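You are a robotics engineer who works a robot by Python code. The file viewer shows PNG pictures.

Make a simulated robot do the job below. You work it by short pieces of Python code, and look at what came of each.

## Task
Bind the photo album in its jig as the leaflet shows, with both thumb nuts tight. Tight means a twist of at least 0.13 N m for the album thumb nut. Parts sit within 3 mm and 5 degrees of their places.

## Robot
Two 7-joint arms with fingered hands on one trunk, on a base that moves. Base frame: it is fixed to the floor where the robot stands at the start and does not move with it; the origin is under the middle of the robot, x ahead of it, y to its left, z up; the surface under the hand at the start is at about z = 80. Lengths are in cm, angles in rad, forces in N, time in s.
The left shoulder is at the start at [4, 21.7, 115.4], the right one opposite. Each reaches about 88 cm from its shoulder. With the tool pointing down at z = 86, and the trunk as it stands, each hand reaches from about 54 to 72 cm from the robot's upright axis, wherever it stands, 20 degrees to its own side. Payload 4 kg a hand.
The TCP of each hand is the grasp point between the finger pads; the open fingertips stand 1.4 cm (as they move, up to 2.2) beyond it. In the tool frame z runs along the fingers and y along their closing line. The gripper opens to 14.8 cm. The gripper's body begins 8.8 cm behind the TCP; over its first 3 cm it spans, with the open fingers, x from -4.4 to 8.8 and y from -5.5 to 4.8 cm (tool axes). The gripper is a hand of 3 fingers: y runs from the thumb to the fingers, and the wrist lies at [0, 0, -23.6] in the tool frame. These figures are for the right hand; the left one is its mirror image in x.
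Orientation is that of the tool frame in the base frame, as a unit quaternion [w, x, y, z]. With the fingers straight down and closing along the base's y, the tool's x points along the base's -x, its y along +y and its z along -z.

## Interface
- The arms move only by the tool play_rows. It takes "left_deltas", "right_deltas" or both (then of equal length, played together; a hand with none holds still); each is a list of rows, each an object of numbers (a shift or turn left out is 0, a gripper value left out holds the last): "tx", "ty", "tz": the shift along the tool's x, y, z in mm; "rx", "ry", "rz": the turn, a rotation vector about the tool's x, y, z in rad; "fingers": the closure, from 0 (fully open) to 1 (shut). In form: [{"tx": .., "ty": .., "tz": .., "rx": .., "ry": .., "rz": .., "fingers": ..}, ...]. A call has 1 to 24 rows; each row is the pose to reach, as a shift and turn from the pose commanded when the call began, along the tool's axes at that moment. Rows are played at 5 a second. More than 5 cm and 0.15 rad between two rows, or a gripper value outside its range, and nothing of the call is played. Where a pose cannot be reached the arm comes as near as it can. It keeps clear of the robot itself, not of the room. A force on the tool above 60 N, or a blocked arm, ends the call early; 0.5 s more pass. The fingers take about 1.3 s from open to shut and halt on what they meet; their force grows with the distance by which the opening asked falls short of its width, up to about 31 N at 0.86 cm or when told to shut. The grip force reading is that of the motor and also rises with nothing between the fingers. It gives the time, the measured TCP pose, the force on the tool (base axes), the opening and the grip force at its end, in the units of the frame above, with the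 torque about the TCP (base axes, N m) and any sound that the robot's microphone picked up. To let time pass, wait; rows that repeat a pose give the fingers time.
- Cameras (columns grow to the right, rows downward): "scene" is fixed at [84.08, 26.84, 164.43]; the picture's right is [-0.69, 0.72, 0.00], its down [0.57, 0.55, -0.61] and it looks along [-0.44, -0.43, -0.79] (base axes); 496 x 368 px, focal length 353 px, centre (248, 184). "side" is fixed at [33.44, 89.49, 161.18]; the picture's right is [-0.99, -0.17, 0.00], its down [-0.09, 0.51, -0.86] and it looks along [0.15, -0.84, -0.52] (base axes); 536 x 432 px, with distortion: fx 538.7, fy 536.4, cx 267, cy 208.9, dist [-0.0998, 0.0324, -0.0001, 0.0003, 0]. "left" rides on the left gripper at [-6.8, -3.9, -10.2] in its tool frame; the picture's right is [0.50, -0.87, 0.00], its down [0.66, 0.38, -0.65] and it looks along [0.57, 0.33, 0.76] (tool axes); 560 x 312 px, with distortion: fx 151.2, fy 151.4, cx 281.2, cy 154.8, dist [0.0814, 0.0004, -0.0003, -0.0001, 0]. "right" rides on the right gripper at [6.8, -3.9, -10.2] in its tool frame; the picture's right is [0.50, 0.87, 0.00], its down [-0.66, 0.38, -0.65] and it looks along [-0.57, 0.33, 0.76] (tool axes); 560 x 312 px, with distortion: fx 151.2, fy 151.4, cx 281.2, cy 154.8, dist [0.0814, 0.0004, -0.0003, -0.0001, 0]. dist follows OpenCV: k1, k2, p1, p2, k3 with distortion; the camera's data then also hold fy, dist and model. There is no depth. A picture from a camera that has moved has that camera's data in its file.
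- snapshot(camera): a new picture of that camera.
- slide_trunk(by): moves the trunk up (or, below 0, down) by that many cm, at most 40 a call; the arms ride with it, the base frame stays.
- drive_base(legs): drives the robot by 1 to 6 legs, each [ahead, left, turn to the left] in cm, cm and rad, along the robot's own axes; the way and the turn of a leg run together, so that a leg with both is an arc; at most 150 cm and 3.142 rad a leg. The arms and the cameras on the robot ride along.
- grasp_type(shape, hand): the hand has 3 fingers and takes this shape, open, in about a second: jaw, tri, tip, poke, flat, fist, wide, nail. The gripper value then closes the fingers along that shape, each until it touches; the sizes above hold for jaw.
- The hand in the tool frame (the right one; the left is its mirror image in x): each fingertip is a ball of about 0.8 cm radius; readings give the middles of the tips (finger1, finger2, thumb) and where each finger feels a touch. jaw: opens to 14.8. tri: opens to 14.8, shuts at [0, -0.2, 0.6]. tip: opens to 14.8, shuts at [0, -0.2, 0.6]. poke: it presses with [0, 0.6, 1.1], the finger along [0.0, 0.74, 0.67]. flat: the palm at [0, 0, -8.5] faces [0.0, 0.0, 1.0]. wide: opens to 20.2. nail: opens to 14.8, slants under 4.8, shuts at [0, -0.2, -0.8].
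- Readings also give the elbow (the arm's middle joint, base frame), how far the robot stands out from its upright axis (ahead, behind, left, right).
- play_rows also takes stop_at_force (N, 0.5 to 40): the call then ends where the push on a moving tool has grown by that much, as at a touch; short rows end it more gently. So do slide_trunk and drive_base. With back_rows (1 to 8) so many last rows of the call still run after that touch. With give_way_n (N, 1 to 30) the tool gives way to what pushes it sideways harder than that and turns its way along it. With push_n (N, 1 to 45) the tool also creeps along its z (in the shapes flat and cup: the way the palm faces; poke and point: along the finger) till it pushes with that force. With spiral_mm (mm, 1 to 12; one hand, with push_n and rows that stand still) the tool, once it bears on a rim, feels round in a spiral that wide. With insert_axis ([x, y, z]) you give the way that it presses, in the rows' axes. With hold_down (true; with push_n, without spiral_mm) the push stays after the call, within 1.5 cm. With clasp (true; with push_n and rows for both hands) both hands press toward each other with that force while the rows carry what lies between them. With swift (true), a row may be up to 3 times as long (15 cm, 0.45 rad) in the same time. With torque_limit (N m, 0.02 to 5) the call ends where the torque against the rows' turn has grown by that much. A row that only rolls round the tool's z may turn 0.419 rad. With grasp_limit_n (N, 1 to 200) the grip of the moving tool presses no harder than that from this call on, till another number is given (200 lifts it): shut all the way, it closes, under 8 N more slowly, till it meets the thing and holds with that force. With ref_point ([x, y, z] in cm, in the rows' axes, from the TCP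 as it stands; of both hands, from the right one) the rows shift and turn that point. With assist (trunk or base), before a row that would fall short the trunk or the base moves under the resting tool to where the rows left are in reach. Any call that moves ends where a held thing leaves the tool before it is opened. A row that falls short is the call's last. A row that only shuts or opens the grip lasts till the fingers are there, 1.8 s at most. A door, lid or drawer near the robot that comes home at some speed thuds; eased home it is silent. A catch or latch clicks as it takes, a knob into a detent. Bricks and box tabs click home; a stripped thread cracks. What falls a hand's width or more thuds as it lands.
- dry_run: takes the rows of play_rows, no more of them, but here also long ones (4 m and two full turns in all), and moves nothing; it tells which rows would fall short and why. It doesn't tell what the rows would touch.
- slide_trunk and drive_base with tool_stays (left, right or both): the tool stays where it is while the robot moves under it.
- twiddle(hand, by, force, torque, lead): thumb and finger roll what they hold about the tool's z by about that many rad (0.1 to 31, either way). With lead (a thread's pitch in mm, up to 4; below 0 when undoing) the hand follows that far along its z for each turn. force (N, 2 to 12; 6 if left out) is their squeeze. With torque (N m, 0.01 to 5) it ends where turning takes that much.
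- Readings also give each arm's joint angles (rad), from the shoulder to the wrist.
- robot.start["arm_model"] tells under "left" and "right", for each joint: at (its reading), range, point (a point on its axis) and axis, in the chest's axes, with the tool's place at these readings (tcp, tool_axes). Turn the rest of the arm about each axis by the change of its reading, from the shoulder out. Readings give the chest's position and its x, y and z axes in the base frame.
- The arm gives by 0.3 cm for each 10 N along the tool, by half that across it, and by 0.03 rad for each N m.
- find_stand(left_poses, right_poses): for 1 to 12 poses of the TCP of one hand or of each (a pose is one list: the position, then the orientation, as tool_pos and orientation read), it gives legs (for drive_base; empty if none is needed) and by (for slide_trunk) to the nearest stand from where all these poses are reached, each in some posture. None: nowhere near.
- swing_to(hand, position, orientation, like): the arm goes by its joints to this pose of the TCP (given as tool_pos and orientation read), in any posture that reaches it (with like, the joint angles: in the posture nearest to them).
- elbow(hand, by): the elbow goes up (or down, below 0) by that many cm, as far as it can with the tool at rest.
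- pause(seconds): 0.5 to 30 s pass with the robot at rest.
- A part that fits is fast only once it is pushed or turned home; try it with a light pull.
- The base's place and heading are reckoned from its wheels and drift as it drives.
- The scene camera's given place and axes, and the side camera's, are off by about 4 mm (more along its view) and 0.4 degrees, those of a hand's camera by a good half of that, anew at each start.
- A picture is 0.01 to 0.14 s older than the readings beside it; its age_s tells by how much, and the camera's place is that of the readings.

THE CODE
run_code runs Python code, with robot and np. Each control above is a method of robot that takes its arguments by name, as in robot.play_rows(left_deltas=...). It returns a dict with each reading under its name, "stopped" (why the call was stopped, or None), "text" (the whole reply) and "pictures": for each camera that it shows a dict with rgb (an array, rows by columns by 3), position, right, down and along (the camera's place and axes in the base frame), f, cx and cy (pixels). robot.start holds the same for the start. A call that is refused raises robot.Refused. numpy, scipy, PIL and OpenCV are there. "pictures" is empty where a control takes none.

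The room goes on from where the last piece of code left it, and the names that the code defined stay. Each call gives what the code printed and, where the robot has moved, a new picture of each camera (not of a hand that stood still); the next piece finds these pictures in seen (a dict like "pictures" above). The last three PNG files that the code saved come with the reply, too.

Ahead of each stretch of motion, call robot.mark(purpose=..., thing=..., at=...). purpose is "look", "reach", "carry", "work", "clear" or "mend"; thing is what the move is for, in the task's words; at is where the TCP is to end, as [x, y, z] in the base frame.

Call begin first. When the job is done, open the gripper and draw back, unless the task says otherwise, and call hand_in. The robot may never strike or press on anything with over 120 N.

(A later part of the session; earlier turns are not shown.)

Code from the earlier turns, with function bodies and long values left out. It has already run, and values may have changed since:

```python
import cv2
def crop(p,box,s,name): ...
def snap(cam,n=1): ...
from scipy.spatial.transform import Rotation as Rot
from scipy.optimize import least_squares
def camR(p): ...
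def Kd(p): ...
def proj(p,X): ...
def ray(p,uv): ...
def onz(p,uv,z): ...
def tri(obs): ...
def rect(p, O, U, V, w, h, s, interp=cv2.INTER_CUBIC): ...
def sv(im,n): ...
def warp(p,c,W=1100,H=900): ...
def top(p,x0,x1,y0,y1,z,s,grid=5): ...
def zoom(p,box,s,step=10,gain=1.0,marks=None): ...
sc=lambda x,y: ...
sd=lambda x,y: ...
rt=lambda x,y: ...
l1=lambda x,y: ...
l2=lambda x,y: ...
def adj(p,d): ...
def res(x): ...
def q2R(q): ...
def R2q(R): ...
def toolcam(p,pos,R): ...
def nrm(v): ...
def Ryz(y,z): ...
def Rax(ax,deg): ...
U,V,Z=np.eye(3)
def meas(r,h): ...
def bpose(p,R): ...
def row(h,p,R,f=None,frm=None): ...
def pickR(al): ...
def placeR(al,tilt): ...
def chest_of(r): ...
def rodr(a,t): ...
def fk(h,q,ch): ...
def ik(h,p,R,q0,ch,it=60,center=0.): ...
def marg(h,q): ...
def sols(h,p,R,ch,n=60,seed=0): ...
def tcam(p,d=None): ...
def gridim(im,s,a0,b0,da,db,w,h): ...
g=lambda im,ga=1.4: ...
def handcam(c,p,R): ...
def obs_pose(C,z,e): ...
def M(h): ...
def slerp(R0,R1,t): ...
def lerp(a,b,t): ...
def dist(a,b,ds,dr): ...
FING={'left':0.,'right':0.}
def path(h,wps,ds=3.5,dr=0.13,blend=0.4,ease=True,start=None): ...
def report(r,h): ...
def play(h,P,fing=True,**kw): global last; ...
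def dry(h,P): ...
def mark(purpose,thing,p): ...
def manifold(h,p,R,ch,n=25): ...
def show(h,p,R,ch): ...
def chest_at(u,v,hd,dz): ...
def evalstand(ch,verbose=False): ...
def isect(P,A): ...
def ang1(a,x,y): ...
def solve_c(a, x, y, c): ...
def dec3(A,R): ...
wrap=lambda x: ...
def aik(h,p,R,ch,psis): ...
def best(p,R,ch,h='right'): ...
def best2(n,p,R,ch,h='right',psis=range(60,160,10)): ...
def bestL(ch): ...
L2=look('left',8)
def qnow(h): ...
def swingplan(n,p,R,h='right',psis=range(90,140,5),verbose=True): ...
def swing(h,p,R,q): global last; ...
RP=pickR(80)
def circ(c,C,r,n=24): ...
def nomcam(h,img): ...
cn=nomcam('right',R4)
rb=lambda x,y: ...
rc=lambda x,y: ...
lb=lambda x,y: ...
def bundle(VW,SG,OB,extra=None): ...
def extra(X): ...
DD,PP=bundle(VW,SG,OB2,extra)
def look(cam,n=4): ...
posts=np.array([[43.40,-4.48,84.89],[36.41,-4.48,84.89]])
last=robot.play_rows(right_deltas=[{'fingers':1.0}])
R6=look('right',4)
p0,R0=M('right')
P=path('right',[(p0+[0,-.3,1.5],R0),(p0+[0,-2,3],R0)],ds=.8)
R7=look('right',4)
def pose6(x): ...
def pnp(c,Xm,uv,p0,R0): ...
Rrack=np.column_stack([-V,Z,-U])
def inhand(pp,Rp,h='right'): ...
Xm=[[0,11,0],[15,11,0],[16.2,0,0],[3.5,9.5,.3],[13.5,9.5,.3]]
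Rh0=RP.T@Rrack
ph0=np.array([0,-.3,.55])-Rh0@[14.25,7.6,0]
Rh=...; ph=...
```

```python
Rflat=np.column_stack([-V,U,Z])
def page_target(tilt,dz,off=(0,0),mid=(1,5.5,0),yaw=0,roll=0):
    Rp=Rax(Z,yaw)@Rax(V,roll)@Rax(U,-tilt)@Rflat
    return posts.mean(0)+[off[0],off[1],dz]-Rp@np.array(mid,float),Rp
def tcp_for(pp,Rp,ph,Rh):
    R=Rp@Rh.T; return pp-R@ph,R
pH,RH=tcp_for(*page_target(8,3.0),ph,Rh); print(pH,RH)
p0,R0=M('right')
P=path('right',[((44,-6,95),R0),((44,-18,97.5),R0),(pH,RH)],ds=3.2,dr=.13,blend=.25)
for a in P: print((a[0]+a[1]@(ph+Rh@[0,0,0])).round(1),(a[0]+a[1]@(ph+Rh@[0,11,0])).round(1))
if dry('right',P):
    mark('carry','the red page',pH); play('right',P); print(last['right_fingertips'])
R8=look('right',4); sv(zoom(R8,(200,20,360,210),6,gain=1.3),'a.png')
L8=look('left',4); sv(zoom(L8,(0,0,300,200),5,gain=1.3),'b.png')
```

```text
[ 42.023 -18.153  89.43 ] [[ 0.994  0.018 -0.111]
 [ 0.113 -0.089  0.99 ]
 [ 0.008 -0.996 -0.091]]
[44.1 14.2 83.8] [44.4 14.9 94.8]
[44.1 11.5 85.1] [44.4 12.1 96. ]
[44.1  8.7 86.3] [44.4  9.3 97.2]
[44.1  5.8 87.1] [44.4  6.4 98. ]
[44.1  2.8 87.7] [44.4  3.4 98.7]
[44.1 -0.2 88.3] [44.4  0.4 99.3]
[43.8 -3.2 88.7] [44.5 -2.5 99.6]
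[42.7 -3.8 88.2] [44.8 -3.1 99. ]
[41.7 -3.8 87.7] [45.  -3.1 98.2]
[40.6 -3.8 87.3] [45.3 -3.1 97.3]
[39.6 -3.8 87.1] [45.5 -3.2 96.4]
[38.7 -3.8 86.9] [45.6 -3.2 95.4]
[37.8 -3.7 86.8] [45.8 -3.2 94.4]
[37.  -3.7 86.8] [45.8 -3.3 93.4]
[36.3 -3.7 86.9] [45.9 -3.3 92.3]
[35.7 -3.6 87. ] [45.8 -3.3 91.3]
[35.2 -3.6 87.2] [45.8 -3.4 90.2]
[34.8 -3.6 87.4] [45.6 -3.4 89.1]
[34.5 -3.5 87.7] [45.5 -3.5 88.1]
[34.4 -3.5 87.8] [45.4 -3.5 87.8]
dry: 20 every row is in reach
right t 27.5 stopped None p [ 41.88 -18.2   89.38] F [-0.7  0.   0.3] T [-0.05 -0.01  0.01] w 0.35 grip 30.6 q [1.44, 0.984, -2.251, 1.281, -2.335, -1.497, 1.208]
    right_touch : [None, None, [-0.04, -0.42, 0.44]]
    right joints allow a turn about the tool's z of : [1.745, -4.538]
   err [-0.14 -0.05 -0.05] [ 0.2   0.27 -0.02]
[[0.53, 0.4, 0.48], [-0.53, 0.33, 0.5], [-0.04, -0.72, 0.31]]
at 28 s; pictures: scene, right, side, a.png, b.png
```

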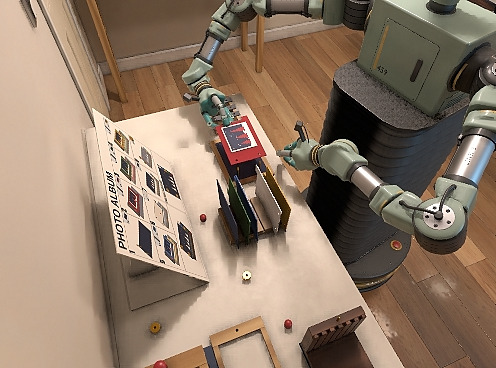

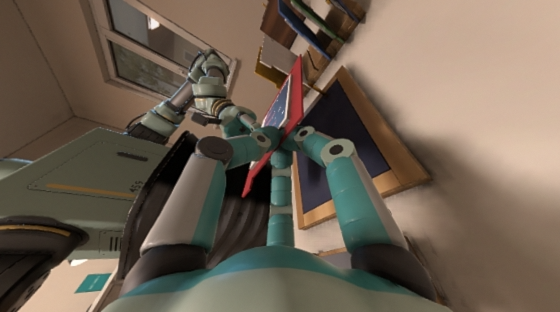

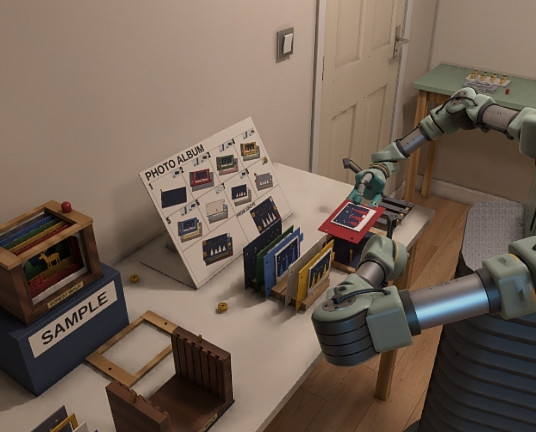

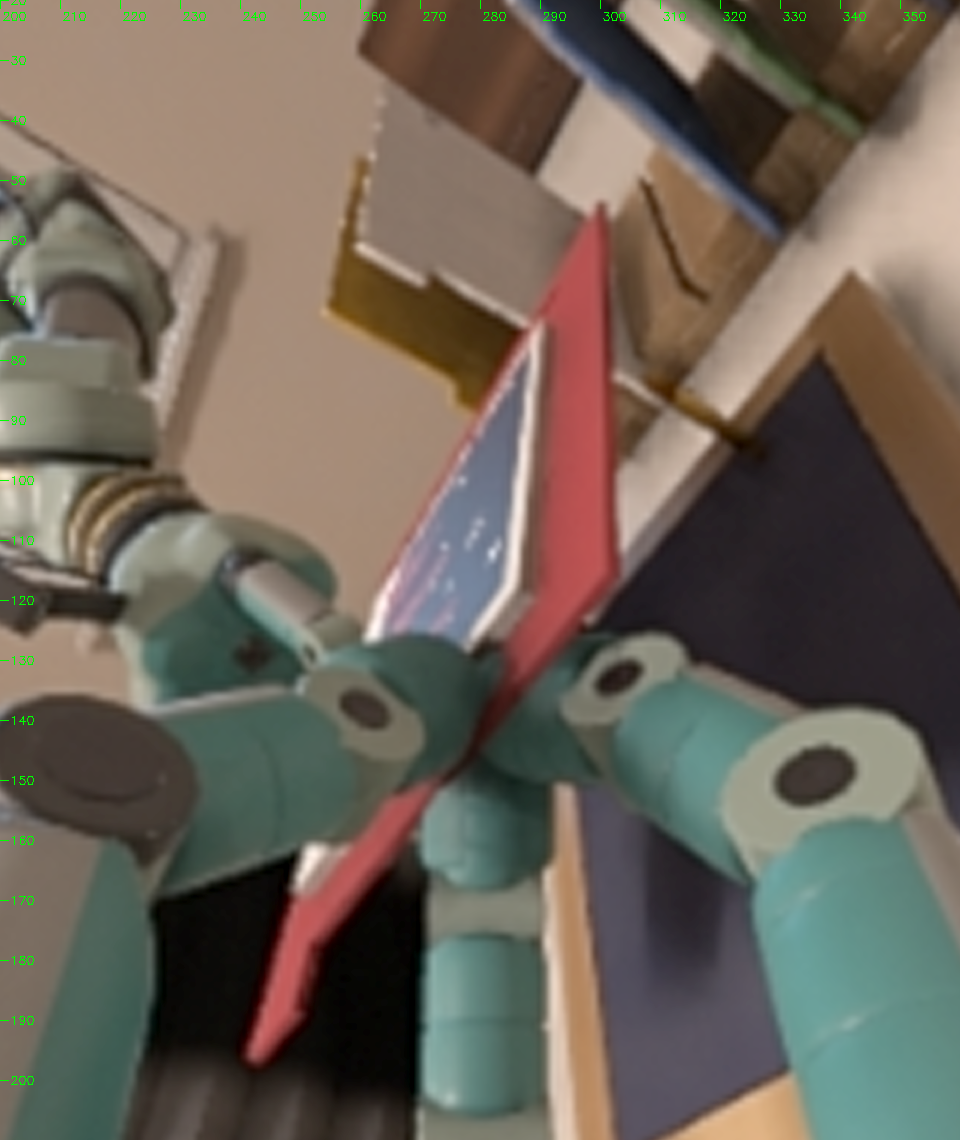

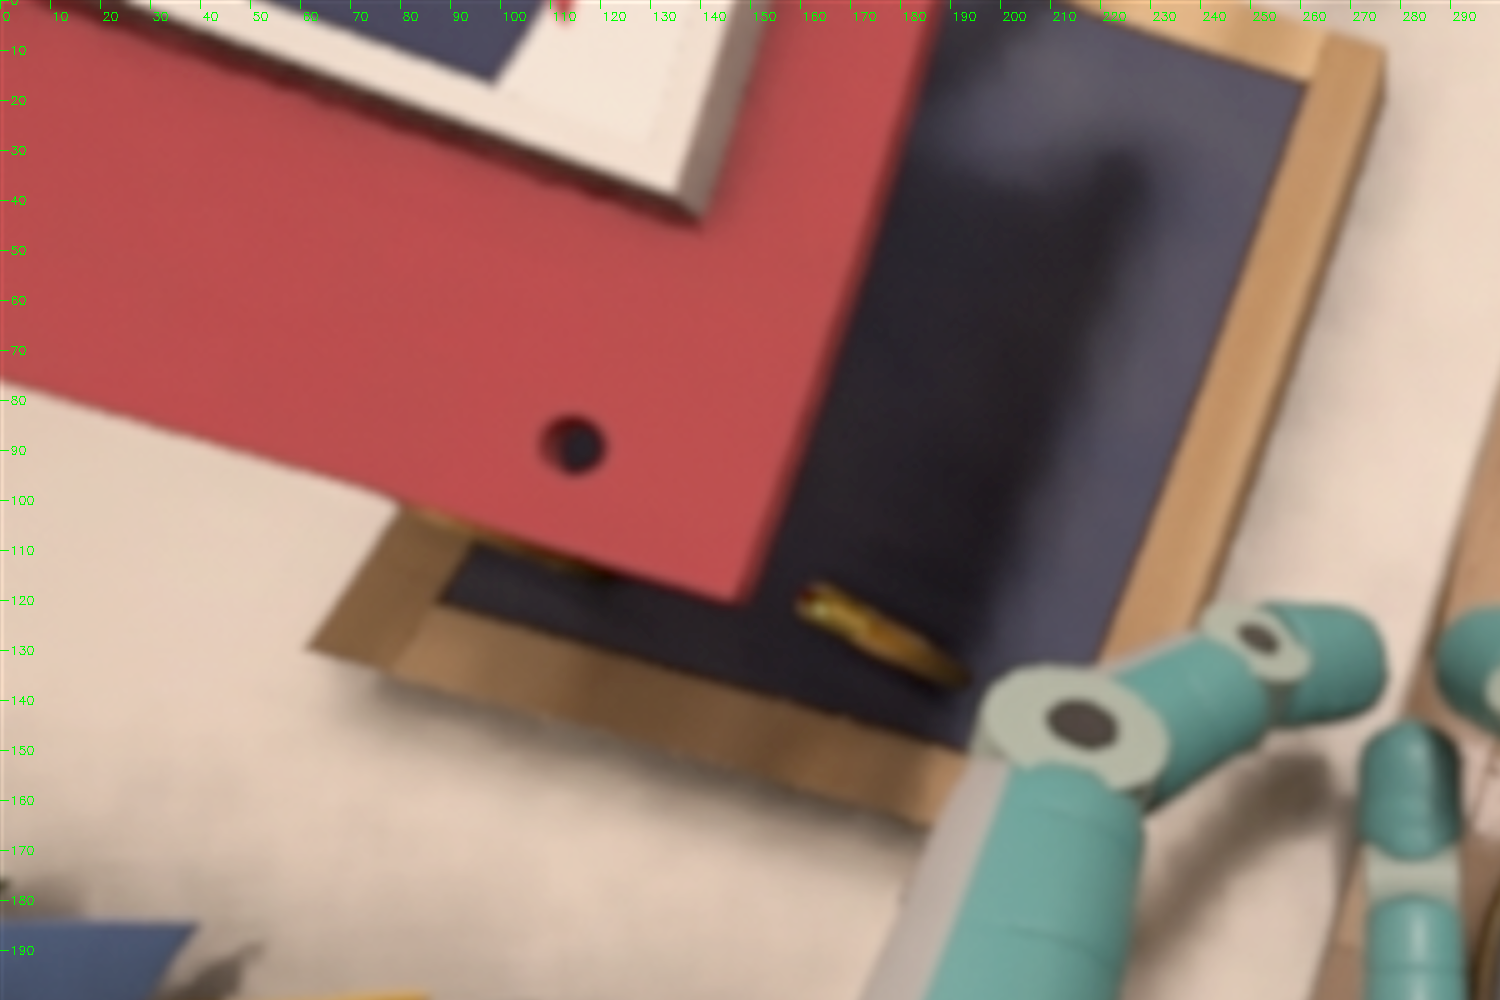

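```python
from scipy.ndimage import map_coordinates, gaussian_filter
def seg(a,b,n,t0=.06,t1=.94):
    a=np.array(a,float); b=np.array(b,float); t=np.linspace(t0,t1,n)[:,None]; return a+(b-a)*t,np.tile(nrm(b-a),(n,1))
def ring(C,r,n=16,e1=U,e2=V):
    t=np.linspace(0,2*np.pi,n,endpoint=False)[:,None]; return np.array(C)+r*(e1*np.cos(t)+e2*np.sin(t)),-e1*np.sin(t)+e2*np.cos(t)
def cat(L): return np.vstack([l[0] for l in L]),np.vstack([l[1] for l in L])
def lin(rgb): return (rgb/255.)**1.0*255
def find_edges(c,X,T,rng=3.,thr=4.,mask=None):
    uv=proj(c,X); d=proj(c,X+T*.02)-uv; d/=np.linalg.norm(d,axis=1,keepdims=True)+1e-12; n=np.c_[-d[:,1],d[:,0]]
    im=c['rgb'].astype(float); H,W=im.shape[:2]
    ok=np.isfinite(uv).all(1); uv=np.nan_to_num(uv); n=np.nan_to_num(n); d=np.nan_to_num(d)
    ok&=(uv[:,0]>3)&(uv[:,0]<W-4)&(uv[:,1]>3)&(uv[:,1]<H-4)
    if mask is not None: ok&=mask(uv)
    s=np.arange(-rng-1,rng+1.01,.25)
    prof=0
    for o in (-.7,0,.7):
        P=uv[:,None]+o*d[:,None]+s[None,:,None]*n[:,None]
        prof=prof+np.stack([map_coordinates(im[...,k],[P[...,1],P[...,0]],order=3,mode='nearest') for k in range(3)],-1)/3
    gr=np.linalg.norm(prof[:,8:]-prof[:,:-8],axis=-1)/2; sg=s[4:-4]
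    k=(gr*np.exp(-(sg/(1.6*rng))**2)).argmax(1); i=np.arange(len(X)); ok&=(k>0)&(k<len(sg)-1); k=np.clip(k,1,len(sg)-2)
    a,b,e=gr[i,k-1],gr[i,k],gr[i,k+1]; off=sg[k]+.25*np.clip(.5*(a-e)/(a-2*b+e-1e-9),-1,1); ok&=b>thr
    return uv+off[:,None]*n,n,ok
def efit(items,x0,prior,rngs=(4,2.5,1.5),sig=.4):
    # items: list of (camfun(x), modelfun(x)->(X,T), mask); prior(x)->residuals
    x=np.array(x0,float)
    for rg in rngs:
        E=[find_edges(cf(x),*mf(x),rng=rg,mask=mk) for cf,mf,mk in items]
        def res(x):
            r=[(((proj(cf(x),mf(x)[0])-e)*n).sum(1))[ok]/sig for (cf,mf,mk),(e,n,ok) in zip(items,E)]
            return np.nan_to_num(np.concatenate(r+[np.asarray(prior(x),float)]))
        s=least_squares(res,x,loss='cauchy',f_scale=1.5,x_scale='jac'); x=s.x
    ne=sum(e[2].sum() for e in E); r=s.fun[:ne]*sig
    return x,dict(n=ne,med=np.median(np.abs(r)).round(2),inl=(np.abs(r)<.6).mean().round(2),E=E,sd=np.sqrt(np.diag(np.linalg.pinv(s.jac.T@s.jac))))
JG=np.array([34.10,45.61,-3.09,-20.0,80.98, 32.65,47.14,-1.57,-21.63,80.87])
def rectm(u0,u1,v0,v1,z,n=22): return [seg((u0,v0,z),(u1,v0,z),n),seg((u0,v1,z),(u1,v1,z),n),seg((u0,v0,z),(u0,v1,z),n),seg((u1,v0,z),(u1,v1,z),n)]
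def jigm(J): return cat(rectm(*J[:5])+rectm(*J[5:10]))
def postm(c,p,r,z0,z1,n=8):
    d=nrm(np.r_[(p-c['position'])[:2],0]); s=np.cross(Z,d)*r
    return [seg(np.r_[p[:2],z0]+k*s,np.r_[p[:2],z1]+k*s,n,0,1) for k in (1,-1)]
def inpoly(uv,poly): return np.array([cv2.pointPolygonTest(np.float32(poly),(float(a),float(b)),False)>=0 for a,b in uv])
LHAND=[(190,128),(236,115),(330,112),(375,130),(440,312),(110,312)]
mL=lambda uv:~inpoly(uv,LHAND)
def shw(c,box,s,Xs,E=None,gain=1.3):
    im=zoom(c,box,s,gain=gain)
    for X in Xs:
        for m in proj(c,X):
            if np.isfinite(m).all() and np.abs(m).max()<2000: cv2.circle(im,(int(round((m[0]-box[0])*s)),int(round((m[1]-box[1])*s))),1,(0,255,255),-1)
    return im
Lc=adj(L2,DD['L2'])
def cf(x): return adj(Lc,x[:6])
def mf(x):
    c=cf(x); return cat([jigm(JG+x[6:16])]+postm(c,np.r_[posts[0,:2]+x[16:18],0],x[20],81.6,83.0)+postm(c,np.r_[posts[1,:2]+x[18:20],0],x[20],81.6,83.0)+postm(c,np.r_[posts[0,:2]+x[16:18],0],x[21],83.7,84.4,5)+postm(c,np.r_[posts[1,:2]+x[18:20],0],x[21],83.8,84.4,5))
x,inf=efit([(cf,mf,mL)],np.r_[np.zeros(20),.22,.24],lambda x:np.r_[x[:3]/.15,x[3:6]/.004,x[6:16]/.04,x[16:20]/.04,(x[20:]-.23)/.1])
print(x.round(3),inf['n'],inf['med'],inf['inl'])
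sv(shw(cf(x),(40,0,290,180),5,[mf(x)[0]]),'a.png')
sv(shw(cf(x),(45,75,200,145),9,[mf(x)[0],np.array([np.r_[posts[i,:2]+x[16+2*i:18+2*i],z] for i in (0,1) for z in (80.98,84.89)])]),'b.png')
```

```text
[ 0.219  0.042 -0.063 -0.002  0.004 -0.003 -0.047 -0.005  0.047 -0.026  0.004 -0.002  0.037 -0.026  0.038 -0.    -0.006 -0.016  0.007 -0.     0.219  0.199] 162 0.08 0.93
at 28 s; pictures: a.png, b.png
```

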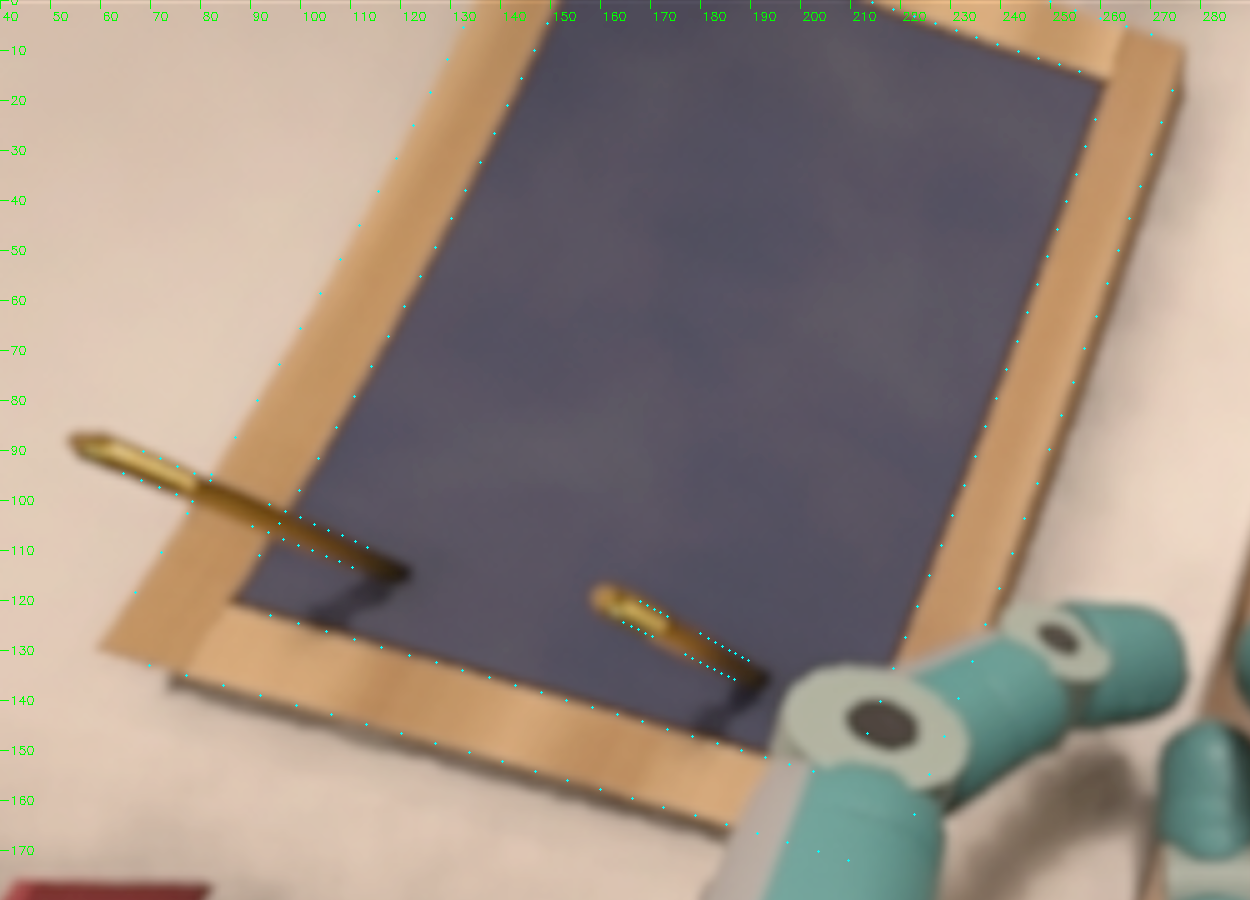

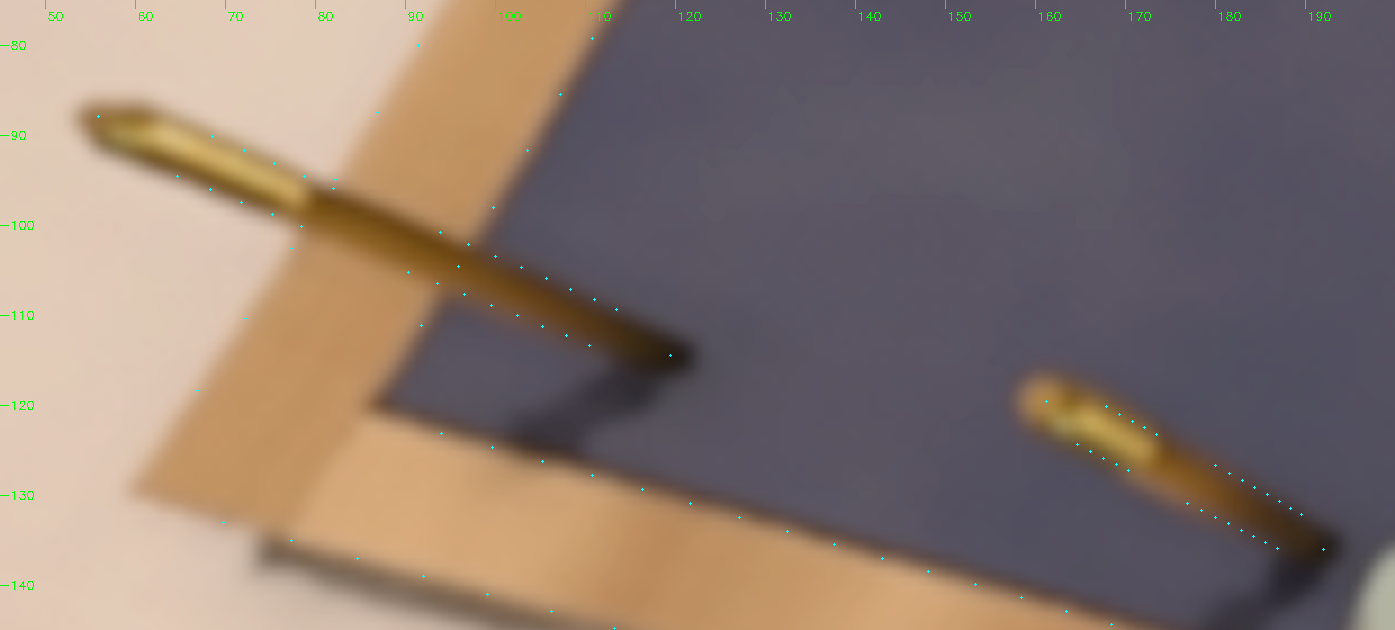

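```python
JG=JG+x[6:16]; posts[0,:2]+=x[16:18]; posts[1,:2]+=x[18:20]; LREF=cf(x)
def boxsil(cpos,x0,x1,y0,y1,z0,z1,n=14,skip=()):
    L=[]
    if 'x0' not in skip: z=z0 if cpos[0]<x0 else z1; L.append(seg((x0,y0,z),(x0,y1,z),n))
    if 'x1' not in skip: z=z0 if cpos[0]>x1 else z1; L.append(seg((x1,y0,z),(x1,y1,z),n))
    if 'y0' not in skip: z=z0 if cpos[1]<y0 else z1; L.append(seg((x0,y0,z),(x1,y0,z),n))
    if 'y1' not in skip: z=z0 if cpos[1]>y1 else z1; L.append(seg((x0,y1,z),(x1,y1,z),n))
    return L
# dims: w,h,t,photo x0,x1,y0,y1,thickness,hole r,hole x
DIM=np.array([15,11,.28,3.5,13.5,1.5,9.5,.35,.3,1.0])
def pagem(cp,D,cam,photo=True,holes=True):
    w,h,t,a0,a1,b0,b1,tp,hr,hx=D
    L=boxsil(cp,0,w,0,h,-t/2,t/2,skip=('y0','x0') if cam=='right' and photo else ())
    if photo: L+=boxsil(cp,a0,a1,b0,b1,t/2,t/2+tp)
    if holes and cam=='left': L+=[ring((hx,h/2+s*3.5,t/2),hr) for s in (-1,1)]
    return cat(L)
def tf(m,p,R): return m[0]@R.T+p,m[1]@R.T
RHAND=[(178,138),(245,126),(268,122),(279,130),(270,152),(291,152),(291,128),(312,121),(345,133),(385,145),(440,312),(100,312)]
RTIPS=[(178,138),(245,126),(268,121),(282,128),(312,121),(345,133),(385,145),(440,312),(270,312),(268,153),(250,160),(215,175),(210,312),(100,312)]
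def hull(c,X,grow=3):
    uv=proj(c,X); uv=uv[np.isfinite(uv).all(1)]
    if len(uv)<3: return [(-9,-9),(-8,-9),(-9,-8)]
    uv=np.clip(uv,-3000,3000); pts=np.vstack([uv+d for d in ([grow,0],[-grow,0],[0,grow],[0,-grow])]); return cv2.convexHull(np.float32(pts))[:,0]
def grab(n=4): return {c:look(c,n) for c in ('left','right','scene','side')}
def fitpage(I,pp,Rp,D,free=False,photo=True,jigin=True,cams_=('left','right','scene','side'),rngs=(5,3,2,1.5),draw=True):
    pr,Rr=M('right'); cL=dict(I['left']); cL.update({k:LREF[k] for k in('position','right','down','along')})
    I=dict(I,left=cL)
    piv=np.array([1,5.5,0])
    def pg(x):
        R=Rot.from_rotvec(x[3:6]).as_matrix()@Rp; return pp+Rp@piv+x[:3]-R@piv,R
    cfs={'left':lambda x:adj(I['left'],x[6:12]),'right':lambda x:adj(I['right'],x[12:18]),'scene':lambda x:I['scene'],'side':lambda x:I['side']}
    out=cat(rectm(-.1,D[0]+1.3,-.1,D[1]+.1,0,12))[0]@Rp.T+pp
    items=[]
    for c in cams_:
        cp=Rp.T@(I[c]['position']-pp)
        hb=hull(I[c],pr+np.array([[a,b,cc] for a in(-1.6,1.6) for b in(-1.6,1.6) for cc in (-3,1.5)])@Rr.T,1)
        mk=mL if c=='left' else (lambda uv:~inpoly(uv,RTIPS)) if c=='right' else (lambda uv,hb=hb:~inpoly(uv,hb))
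        items.append((cfs[c],lambda x,c=c,cp=cp:tf(pagem(cp,D+x[18:28],c,photo),*pg(x)),mk))
        if c in('left','right'):
            hp=hull(I[c],out,6)
            items.append((cfs[c],lambda x:jigm(JG) if jigin else cat(rectm(*JG[5:10])),lambda uv,hp=hp,c=c:~inpoly(uv,hp)&(mL(uv) if c=='left' else ~inpoly(uv,RHAND)&~inpoly(uv,RTIPS))))
    sD=np.array([.05,.05,.1,.2,.2,.2,.2,.1,.1,.1]) if free else np.full(10,1e-3)
    x,inf=efit(items,np.zeros(28),lambda x:np.r_[x[:3]/.5,x[3:6]/.05,x[6:9]/.12,x[9:12]/.003,x[12:15]/.4,x[15:18]/.006,x[18:]/sD],rngs=rngs)
    p,R=pg(x); C={c:cfs[c](x) for c in cams_}
    print('fit n',inf['n'],'med',inf['med'],'inl',inf['inl'],'sd',inf['sd'][:3].round(3),np.degrees(inf['sd'][3:6]).round(2),'dL',x[6:9].round(2),'dR',x[12:15].round(2),np.degrees(x[15:18]).round(2))
    Dn=D+x[18:]
    H=np.array([p+R@[Dn[9],Dn[1]/2+s*3.5,0] for s in (1,-1)])
    e=Rot.from_matrix(R@Rflat.T).as_euler('xyz',degrees=True)
    print('holes - tips (far, near):',(H-posts).round(2).tolist(),'tilt %.1f roll %.1f yaw %.1f'%(-e[0],e[1],e[2]))
    if draw:
        Xs={c:[it[1](x)[0] for it in items if it[0] is cfs[c]] for c in cams_}
        sv(shw(C['left'],(0,0,290,180),5,Xs['left']+[posts]),'a.png')
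        ims=[shw(C['right'],(230,40,440,230),4,Xs['right']+[posts])]
        if 'scene' in C: ims.append(np.vstack([shw(C['scene'],(205,110,281,186),5,Xs['scene']),shw(C['side'],(310,190,386,266),5,Xs['side'])]))
        sv(np.hstack(ims),'b.png')
    return p,R,Dn,C
ph,Rh=pnp(cn,Xm,np.array([(602,205),(610,580),(255,1062),(540,322),(515,595)])/6+[200,20],ph,Rh)
I=grab(6); pr,Rr=M('right')
pp,Rp,Dn,C=fitpage(I,pr+Rr@ph+[.2,-.25,-.1],Rr@Rh,DIM,free=True)
pp,Rp,Dn,C=fitpage(I,pp,Rp,DIM,free=True); print(Dn)
```

```text
res [-0.7  0.  -0.7  0.3 -0.2  0.1  0.7 -0.1  0.9 -0.4]
fit n 418 med 0.19 inl 0.88 sd [0.035 0.019 0.024] [0.17 0.25 0.14] dL [ 0.05 -0.07  0.17] dR [ 0.11  0.32 -0.7 ] [-0.02  0.27 -0.07]
holes - tips (far, near): [[0.24, -0.21, 3.1], [0.22, -0.16, 3.25]] tilt 6.1 roll 1.2 yaw -0.5
fit n 397 med 0.22 inl 0.9 sd [0.031 0.028 0.029] [0.19 0.27 0.16] dL [-0.25 -0.45  0.33] dR [-0.04  0.36 -0.51] [-0.2  -0.15  0.87]
holes - tips (far, near): [[0.41, -0.65, 2.98], [0.39, -0.57, 3.22]] tilt 5.5 roll 2.0 yaw -0.8
[13.896 10.803  0.724  3.654 13.874  1.241  9.244 -0.12   0.3    1.151]
at 28 s; pictures: a.png, b.png
```

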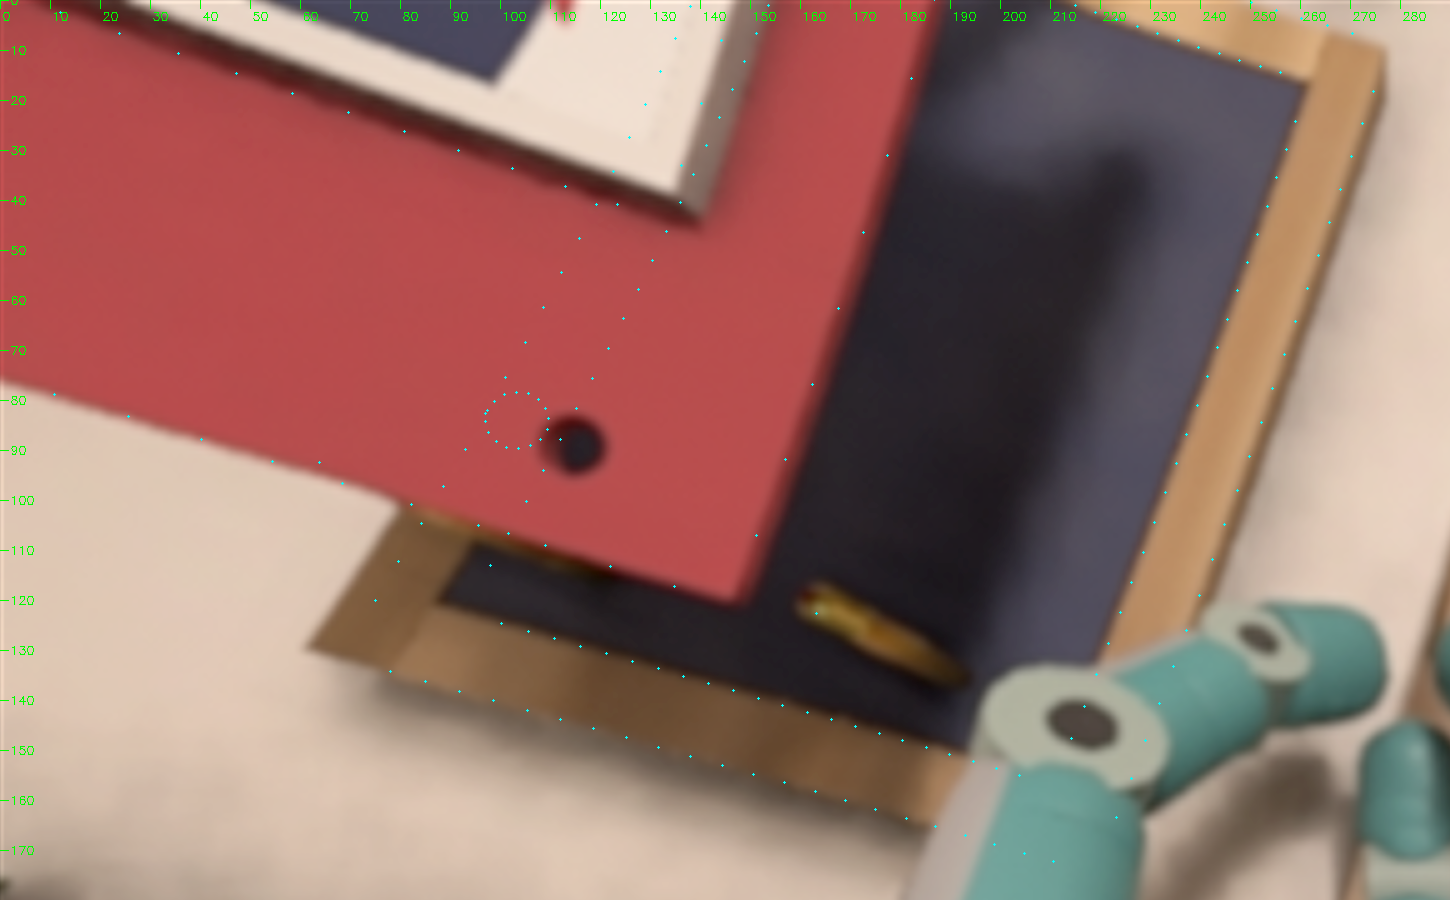

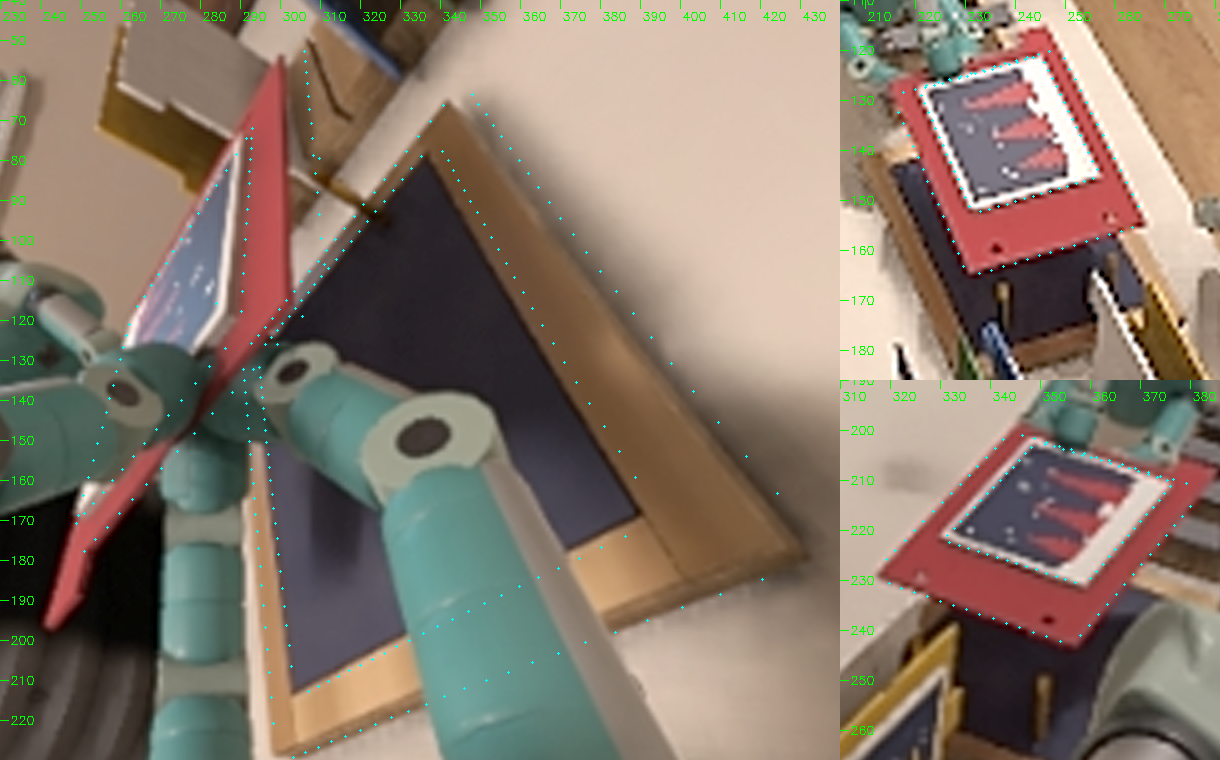

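```python
sv(np.hstack([zoom(I['scene'],(207,112,271,176),12,gain=1.2),zoom(I['side'],(314,190,388,254),12,gain=1.4)]),'a.png')
sv(zoom(I['right'],(235,45,440,235),7,gain=1.5),'b.png')
```

```text
at 28 s; pictures: a.png, b.png
```

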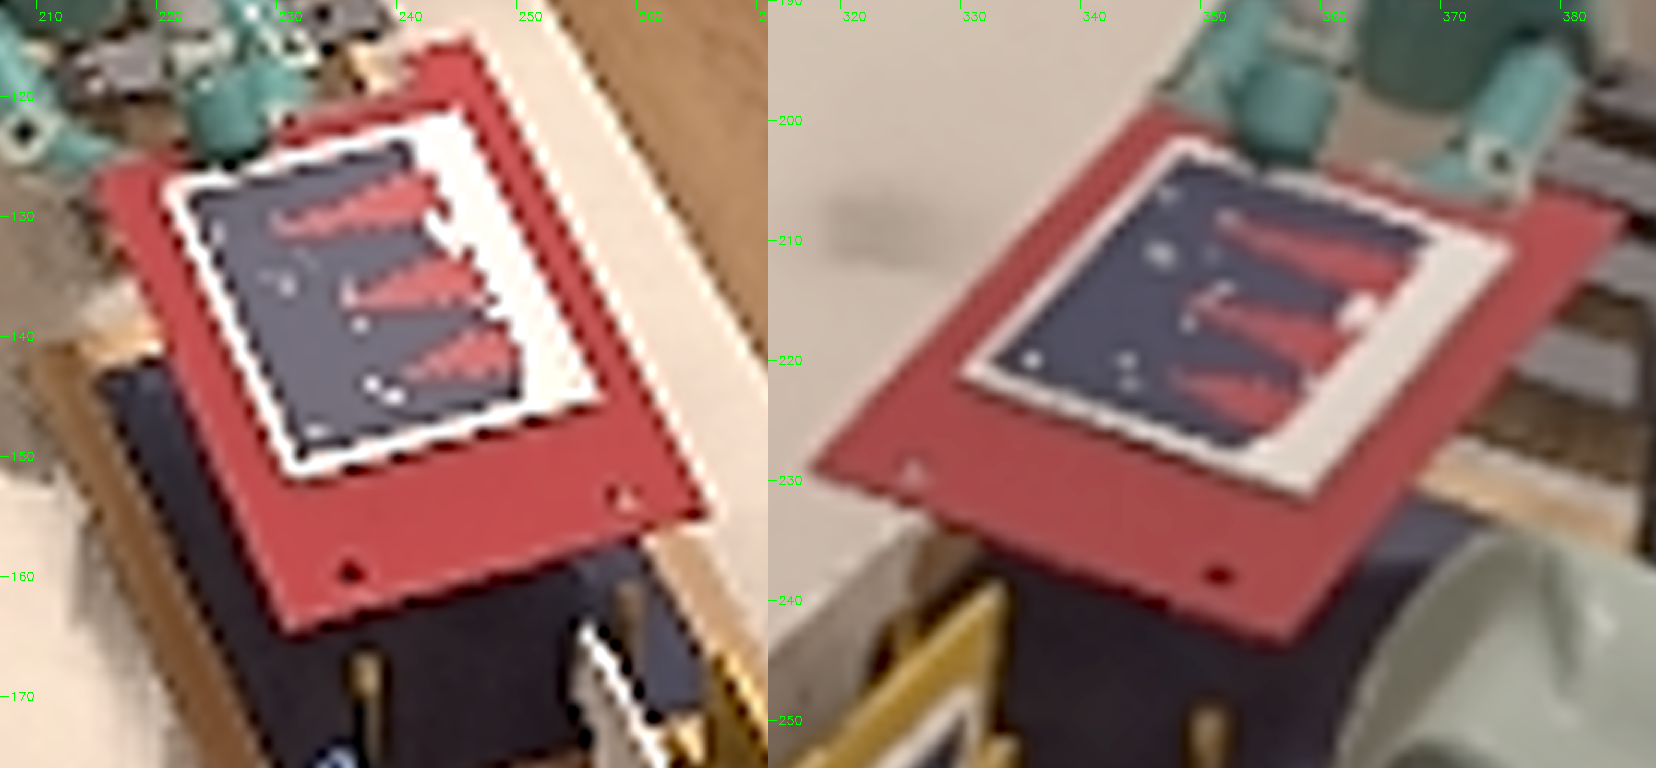

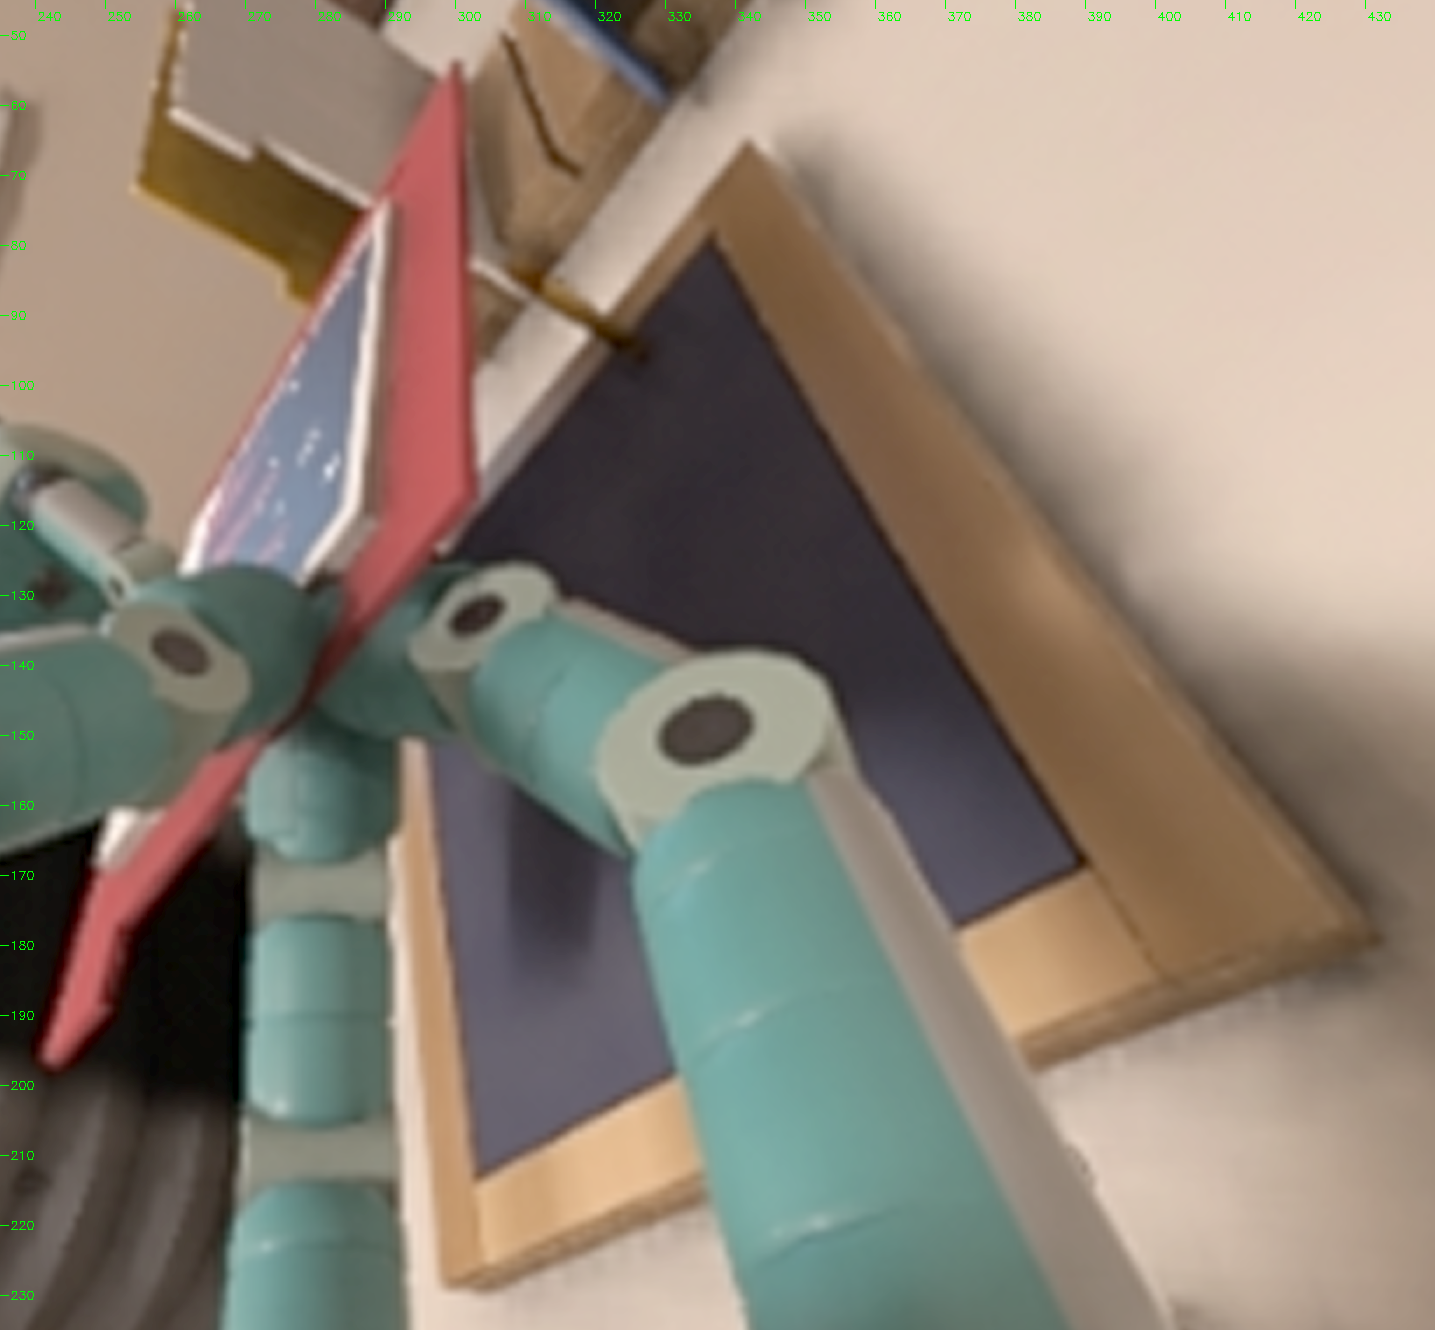

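```python
a_=lambda x,y:(207+x/12,112+y/12); s_=lambda x,y:(314+(x-768)/12,190+y/12); r_=lambda x,y:(235+x/7,45+y/7); l_=lambda x,y:(x/5,y/5)
u0,u1,v0,v1,zc=JG[:5]; U0,U1,V0,V1,zf=JG[5:]
jobs={'right':[((u1,v0,zc),r_(712,232)),((U1,V0,zf),r_(748,140)),((u1,v1,zc),r_(1087,865)),((u0,v1,zc),r_(478,1178)),((U0,V1,zf),r_(445,1280)),((*posts[0,:2],zc),r_(628,343)),(posts[0],r_(512,270))],
 'left':[((u1,v0,zc),l_(438,603)),((U1,V0,zf),l_(303,650)),((u0,v1,zc),l_(1309,86)),((U0,V1,zf),l_(1386,48)),(posts[1],l_(808,602))],
 'scene':[(posts[0],a_(367,660)),(posts[1],a_(630,585)),((u1,v1,zc),a_(92,372))],'side':[(posts[1],s_(1212,710))]}
def pobs(D):
    w,h,t,a0,a1,b0,b1,tp,hr,hx=D; zt=t/2; zp=zt+tp
    return {'scene':[((0,h,0),a_(287,635)),((0,0,0),a_(712,516)),((w,h,zt),a_(90,172)),((hx,9,0),a_(350,572)),((hx,2,0),a_(625,497)),((a0,b1,zp),a_(290,476)),((a0,b0,zp),a_(603,396)),((a1,b0,zp),a_(457,108)),((a1,b1,zp),a_(163,186)),((w+1.2,0,zt),a_(465,35))],
    'side':[((0,h,0),s_(808,470)),((0,0,0),s_(1290,640)),((w,h,zt),s_(1148,100)),((hx,9,0),s_(914,472)),((hx,2,0),s_(1218,574)),((a0,b1,zp),s_(960,372)),((a0,b0,zp),s_(1308,492)),((a1,b0,zp),s_(1515,246)),((a1,b1,zp),s_(1180,136)),((w+1.2,0,zt),s_(1627,214))],
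    'right':[((0,h,0),r_(457,60)),((w,h,-zt),r_(478,497)),((w+1.2,0,0),r_(50,1066)),((a0,b1,zp),r_(384,200)),((a1,b1,zp),r_(358,505)),((a1,b1,zt),r_(378,520))],
    'left':[((0,0,zt),l_(738,603)),((hx,2,zt),l_(572,446)),((a0,b0,zp),l_(675,197)),((a0,b0,zt),l_(703,224))]}
cL=dict(I['left']); cL.update({k:LREF[k] for k in('position','right','down','along')}); I['left']=cL
pp0,Rp0=pr+Rr@ph+[.2,-.25,-.1],Rr@Rh
cs=['left','right','scene','side']; sgs=[(.12,.003),(.5,.007),(.1,.001),(.1,.001)]
def res(x):
    R=Rot.from_rotvec(x[3:6]).as_matrix()@Rp0; p=pp0+x[:3]; D=DIM+x[6:16]; r=list(x[6:16]/[.03,.02,.1,.2,.2,.2,.2,.1,.1,.1]); O=pobs(D)
    for i,c in enumerate(cs):
        d=x[16+6*i:22+6*i]; cc=adj(I[c],d); r+=list(d[:3]/sgs[i][0])+list(d[3:]/sgs[i][1])
        r+=list(((proj(cc,[o[0] for o in jobs[c]])-[o[1] for o in jobs[c]])/.4).ravel())
        r+=list(((proj(cc,np.array([o[0] for o in O[c]])@R.T+p)-[o[1] for o in O[c]])/.4).ravel())
    return r
s=least_squares(res,np.zeros(40),loss='soft_l1'); x=s.x
Rp=Rot.from_rotvec(x[3:6]).as_matrix()@Rp0; pp=pp0+x[:3]; Dn=DIM+x[6:16]; print(Dn,np.sqrt(np.mean(s.fun**2))*.4); print(x[16:].reshape(4,6))
def tell(p,R,D):
    H=np.array([p+R@[D[9],D[1]/2+s*3.5,0] for s in (1,-1)]); e=Rot.from_matrix(R@Rflat.T).as_euler('xyz',degrees=True)
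    print('holes - tips (far, near):',(H-posts).round(2).tolist(),'tilt %.1f roll %.1f yaw %.1f'%(-e[0],e[1],e[2]))
tell(pp,Rp,Dn)
```

```text
[15.011 10.999  0.249  3.855 13.608  1.518  9.49   0.314  0.3    1.086] 0.4114291303578179
[[-0.048 -0.051  0.104  0.002 -0.001  0.002]
 [ 0.204 -0.128 -0.119 -0.008 -0.006  0.   ]
 [-0.036  0.041 -0.036  0.001  0.    -0.   ]
 [-0.011  0.005 -0.012  0.     0.    -0.   ]]
holes - tips (far, near): [[0.17, -0.29, 3.06], [0.15, -0.33, 3.0]] tilt 6.6 roll -0.6 yaw 0.1
at 28 s; pictures: none, as the robot has not moved
```

```python
DIM=np.array([15,11,.25,3.85,13.6,1.5,9.5,.31,.3,1.1]); MID=(1.1,5.5,0)
def pagem(cp,D,cam,photo=True,holes=True):
    w,h,t,a0,a1,b0,b1,tp,hr,hx=D
    L=boxsil(cp,0,w,0,h,-t/2,t/2,n=16,skip=('y0','x0') if cam=='right' and photo else ())
    if photo:
        z=t/2+tp
        L+=rectm(a0,a1,b0,b1,z,12) if cam!='right' else [seg((a0,b1,z),(a1,b1,z),10),seg((a1,b0,z),(a1,b1,z),10)]
    if holes and cam=='left': L+=[ring((hx,h/2+s*3.5,t/2),hr,20) for s in (-1,1)]
    return cat(L)
HOLD={}
def sethold(pp,Rp,h='right'):
    p,R=M(h); HOLD.update(pp=pp,Rp=Rp,p=p,R=R)
def hand_for(pp,Rp):
    dR=Rp@HOLD['Rp'].T; return pp+dR@(HOLD['p']-HOLD['pp']),dR@HOLD['R']
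def predicted(h='right'):
    p,R=M(h); dR=R@HOLD['R'].T; return p+dR@(HOLD['pp']-HOLD['p']),dR@HOLD['Rp']
DR=x[22:28].copy()
def grab(n=4):
    I={c:look(c,n) for c in ('left','right','scene','side')}; I['right']=adj(I['right'],DR); return I
sethold(pp,Rp)
pH,RH=hand_for(*page_target(8,.45,mid=MID))
mark('carry','the red page',pH)
play('right',path('right',[(pH,RH)],ds=.8,dr=.03))
I=grab(6)
pp,Rp,_,C=fitpage(I,*predicted(),DIM,rngs=(3,2,1.5))
tell(*predicted(),DIM)
sv(zoom(C['left'],(35,65,195,140),9,gain=1.3,marks=proj(C['left'],np.vstack([posts,[pp+Rp@[1.1,b,.125] for b in (2,9)]]))),'c.png')
```

```text
right t 29.0 stopped None p [ 41.67 -18.04  87.13] F [ 0.3  0.1 -0.7] T [-0.03 -0.03 -0.01] w 0.35 grip 30.8 q [1.393, 0.958, -2.251, 1.25, -2.33, -1.496, 1.182]
    right_touch : [None, None, [0.03, -0.37, 0.5]]
    right joints allow a turn about the tool's z of : [1.92, -4.538]
   err [-0.04 -0.2   0.03] [ 0.32 -0.16  0.28]
fit n 440 med 0.22 inl 0.87 sd [0.017 0.013 0.018] [0.14 0.18 0.1 ] dL [ 0.02 -0.1   0.19] dR [ 0.08 -0.05 -0.05] [-0.05  0.6   0.  ]
holes - tips (far, near): [[-0.04, -0.12, 0.5], [-0.06, -0.11, 0.6]] tilt 7.8 roll 0.8 yaw -0.1
holes - tips (far, near): [[-0.08, -0.18, 0.56], [-0.11, -0.23, 0.54]] tilt 7.7 roll -0.2 yaw 0.3
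at 29 s; pictures: scene, right, side, a.png, b.png, c.png
```

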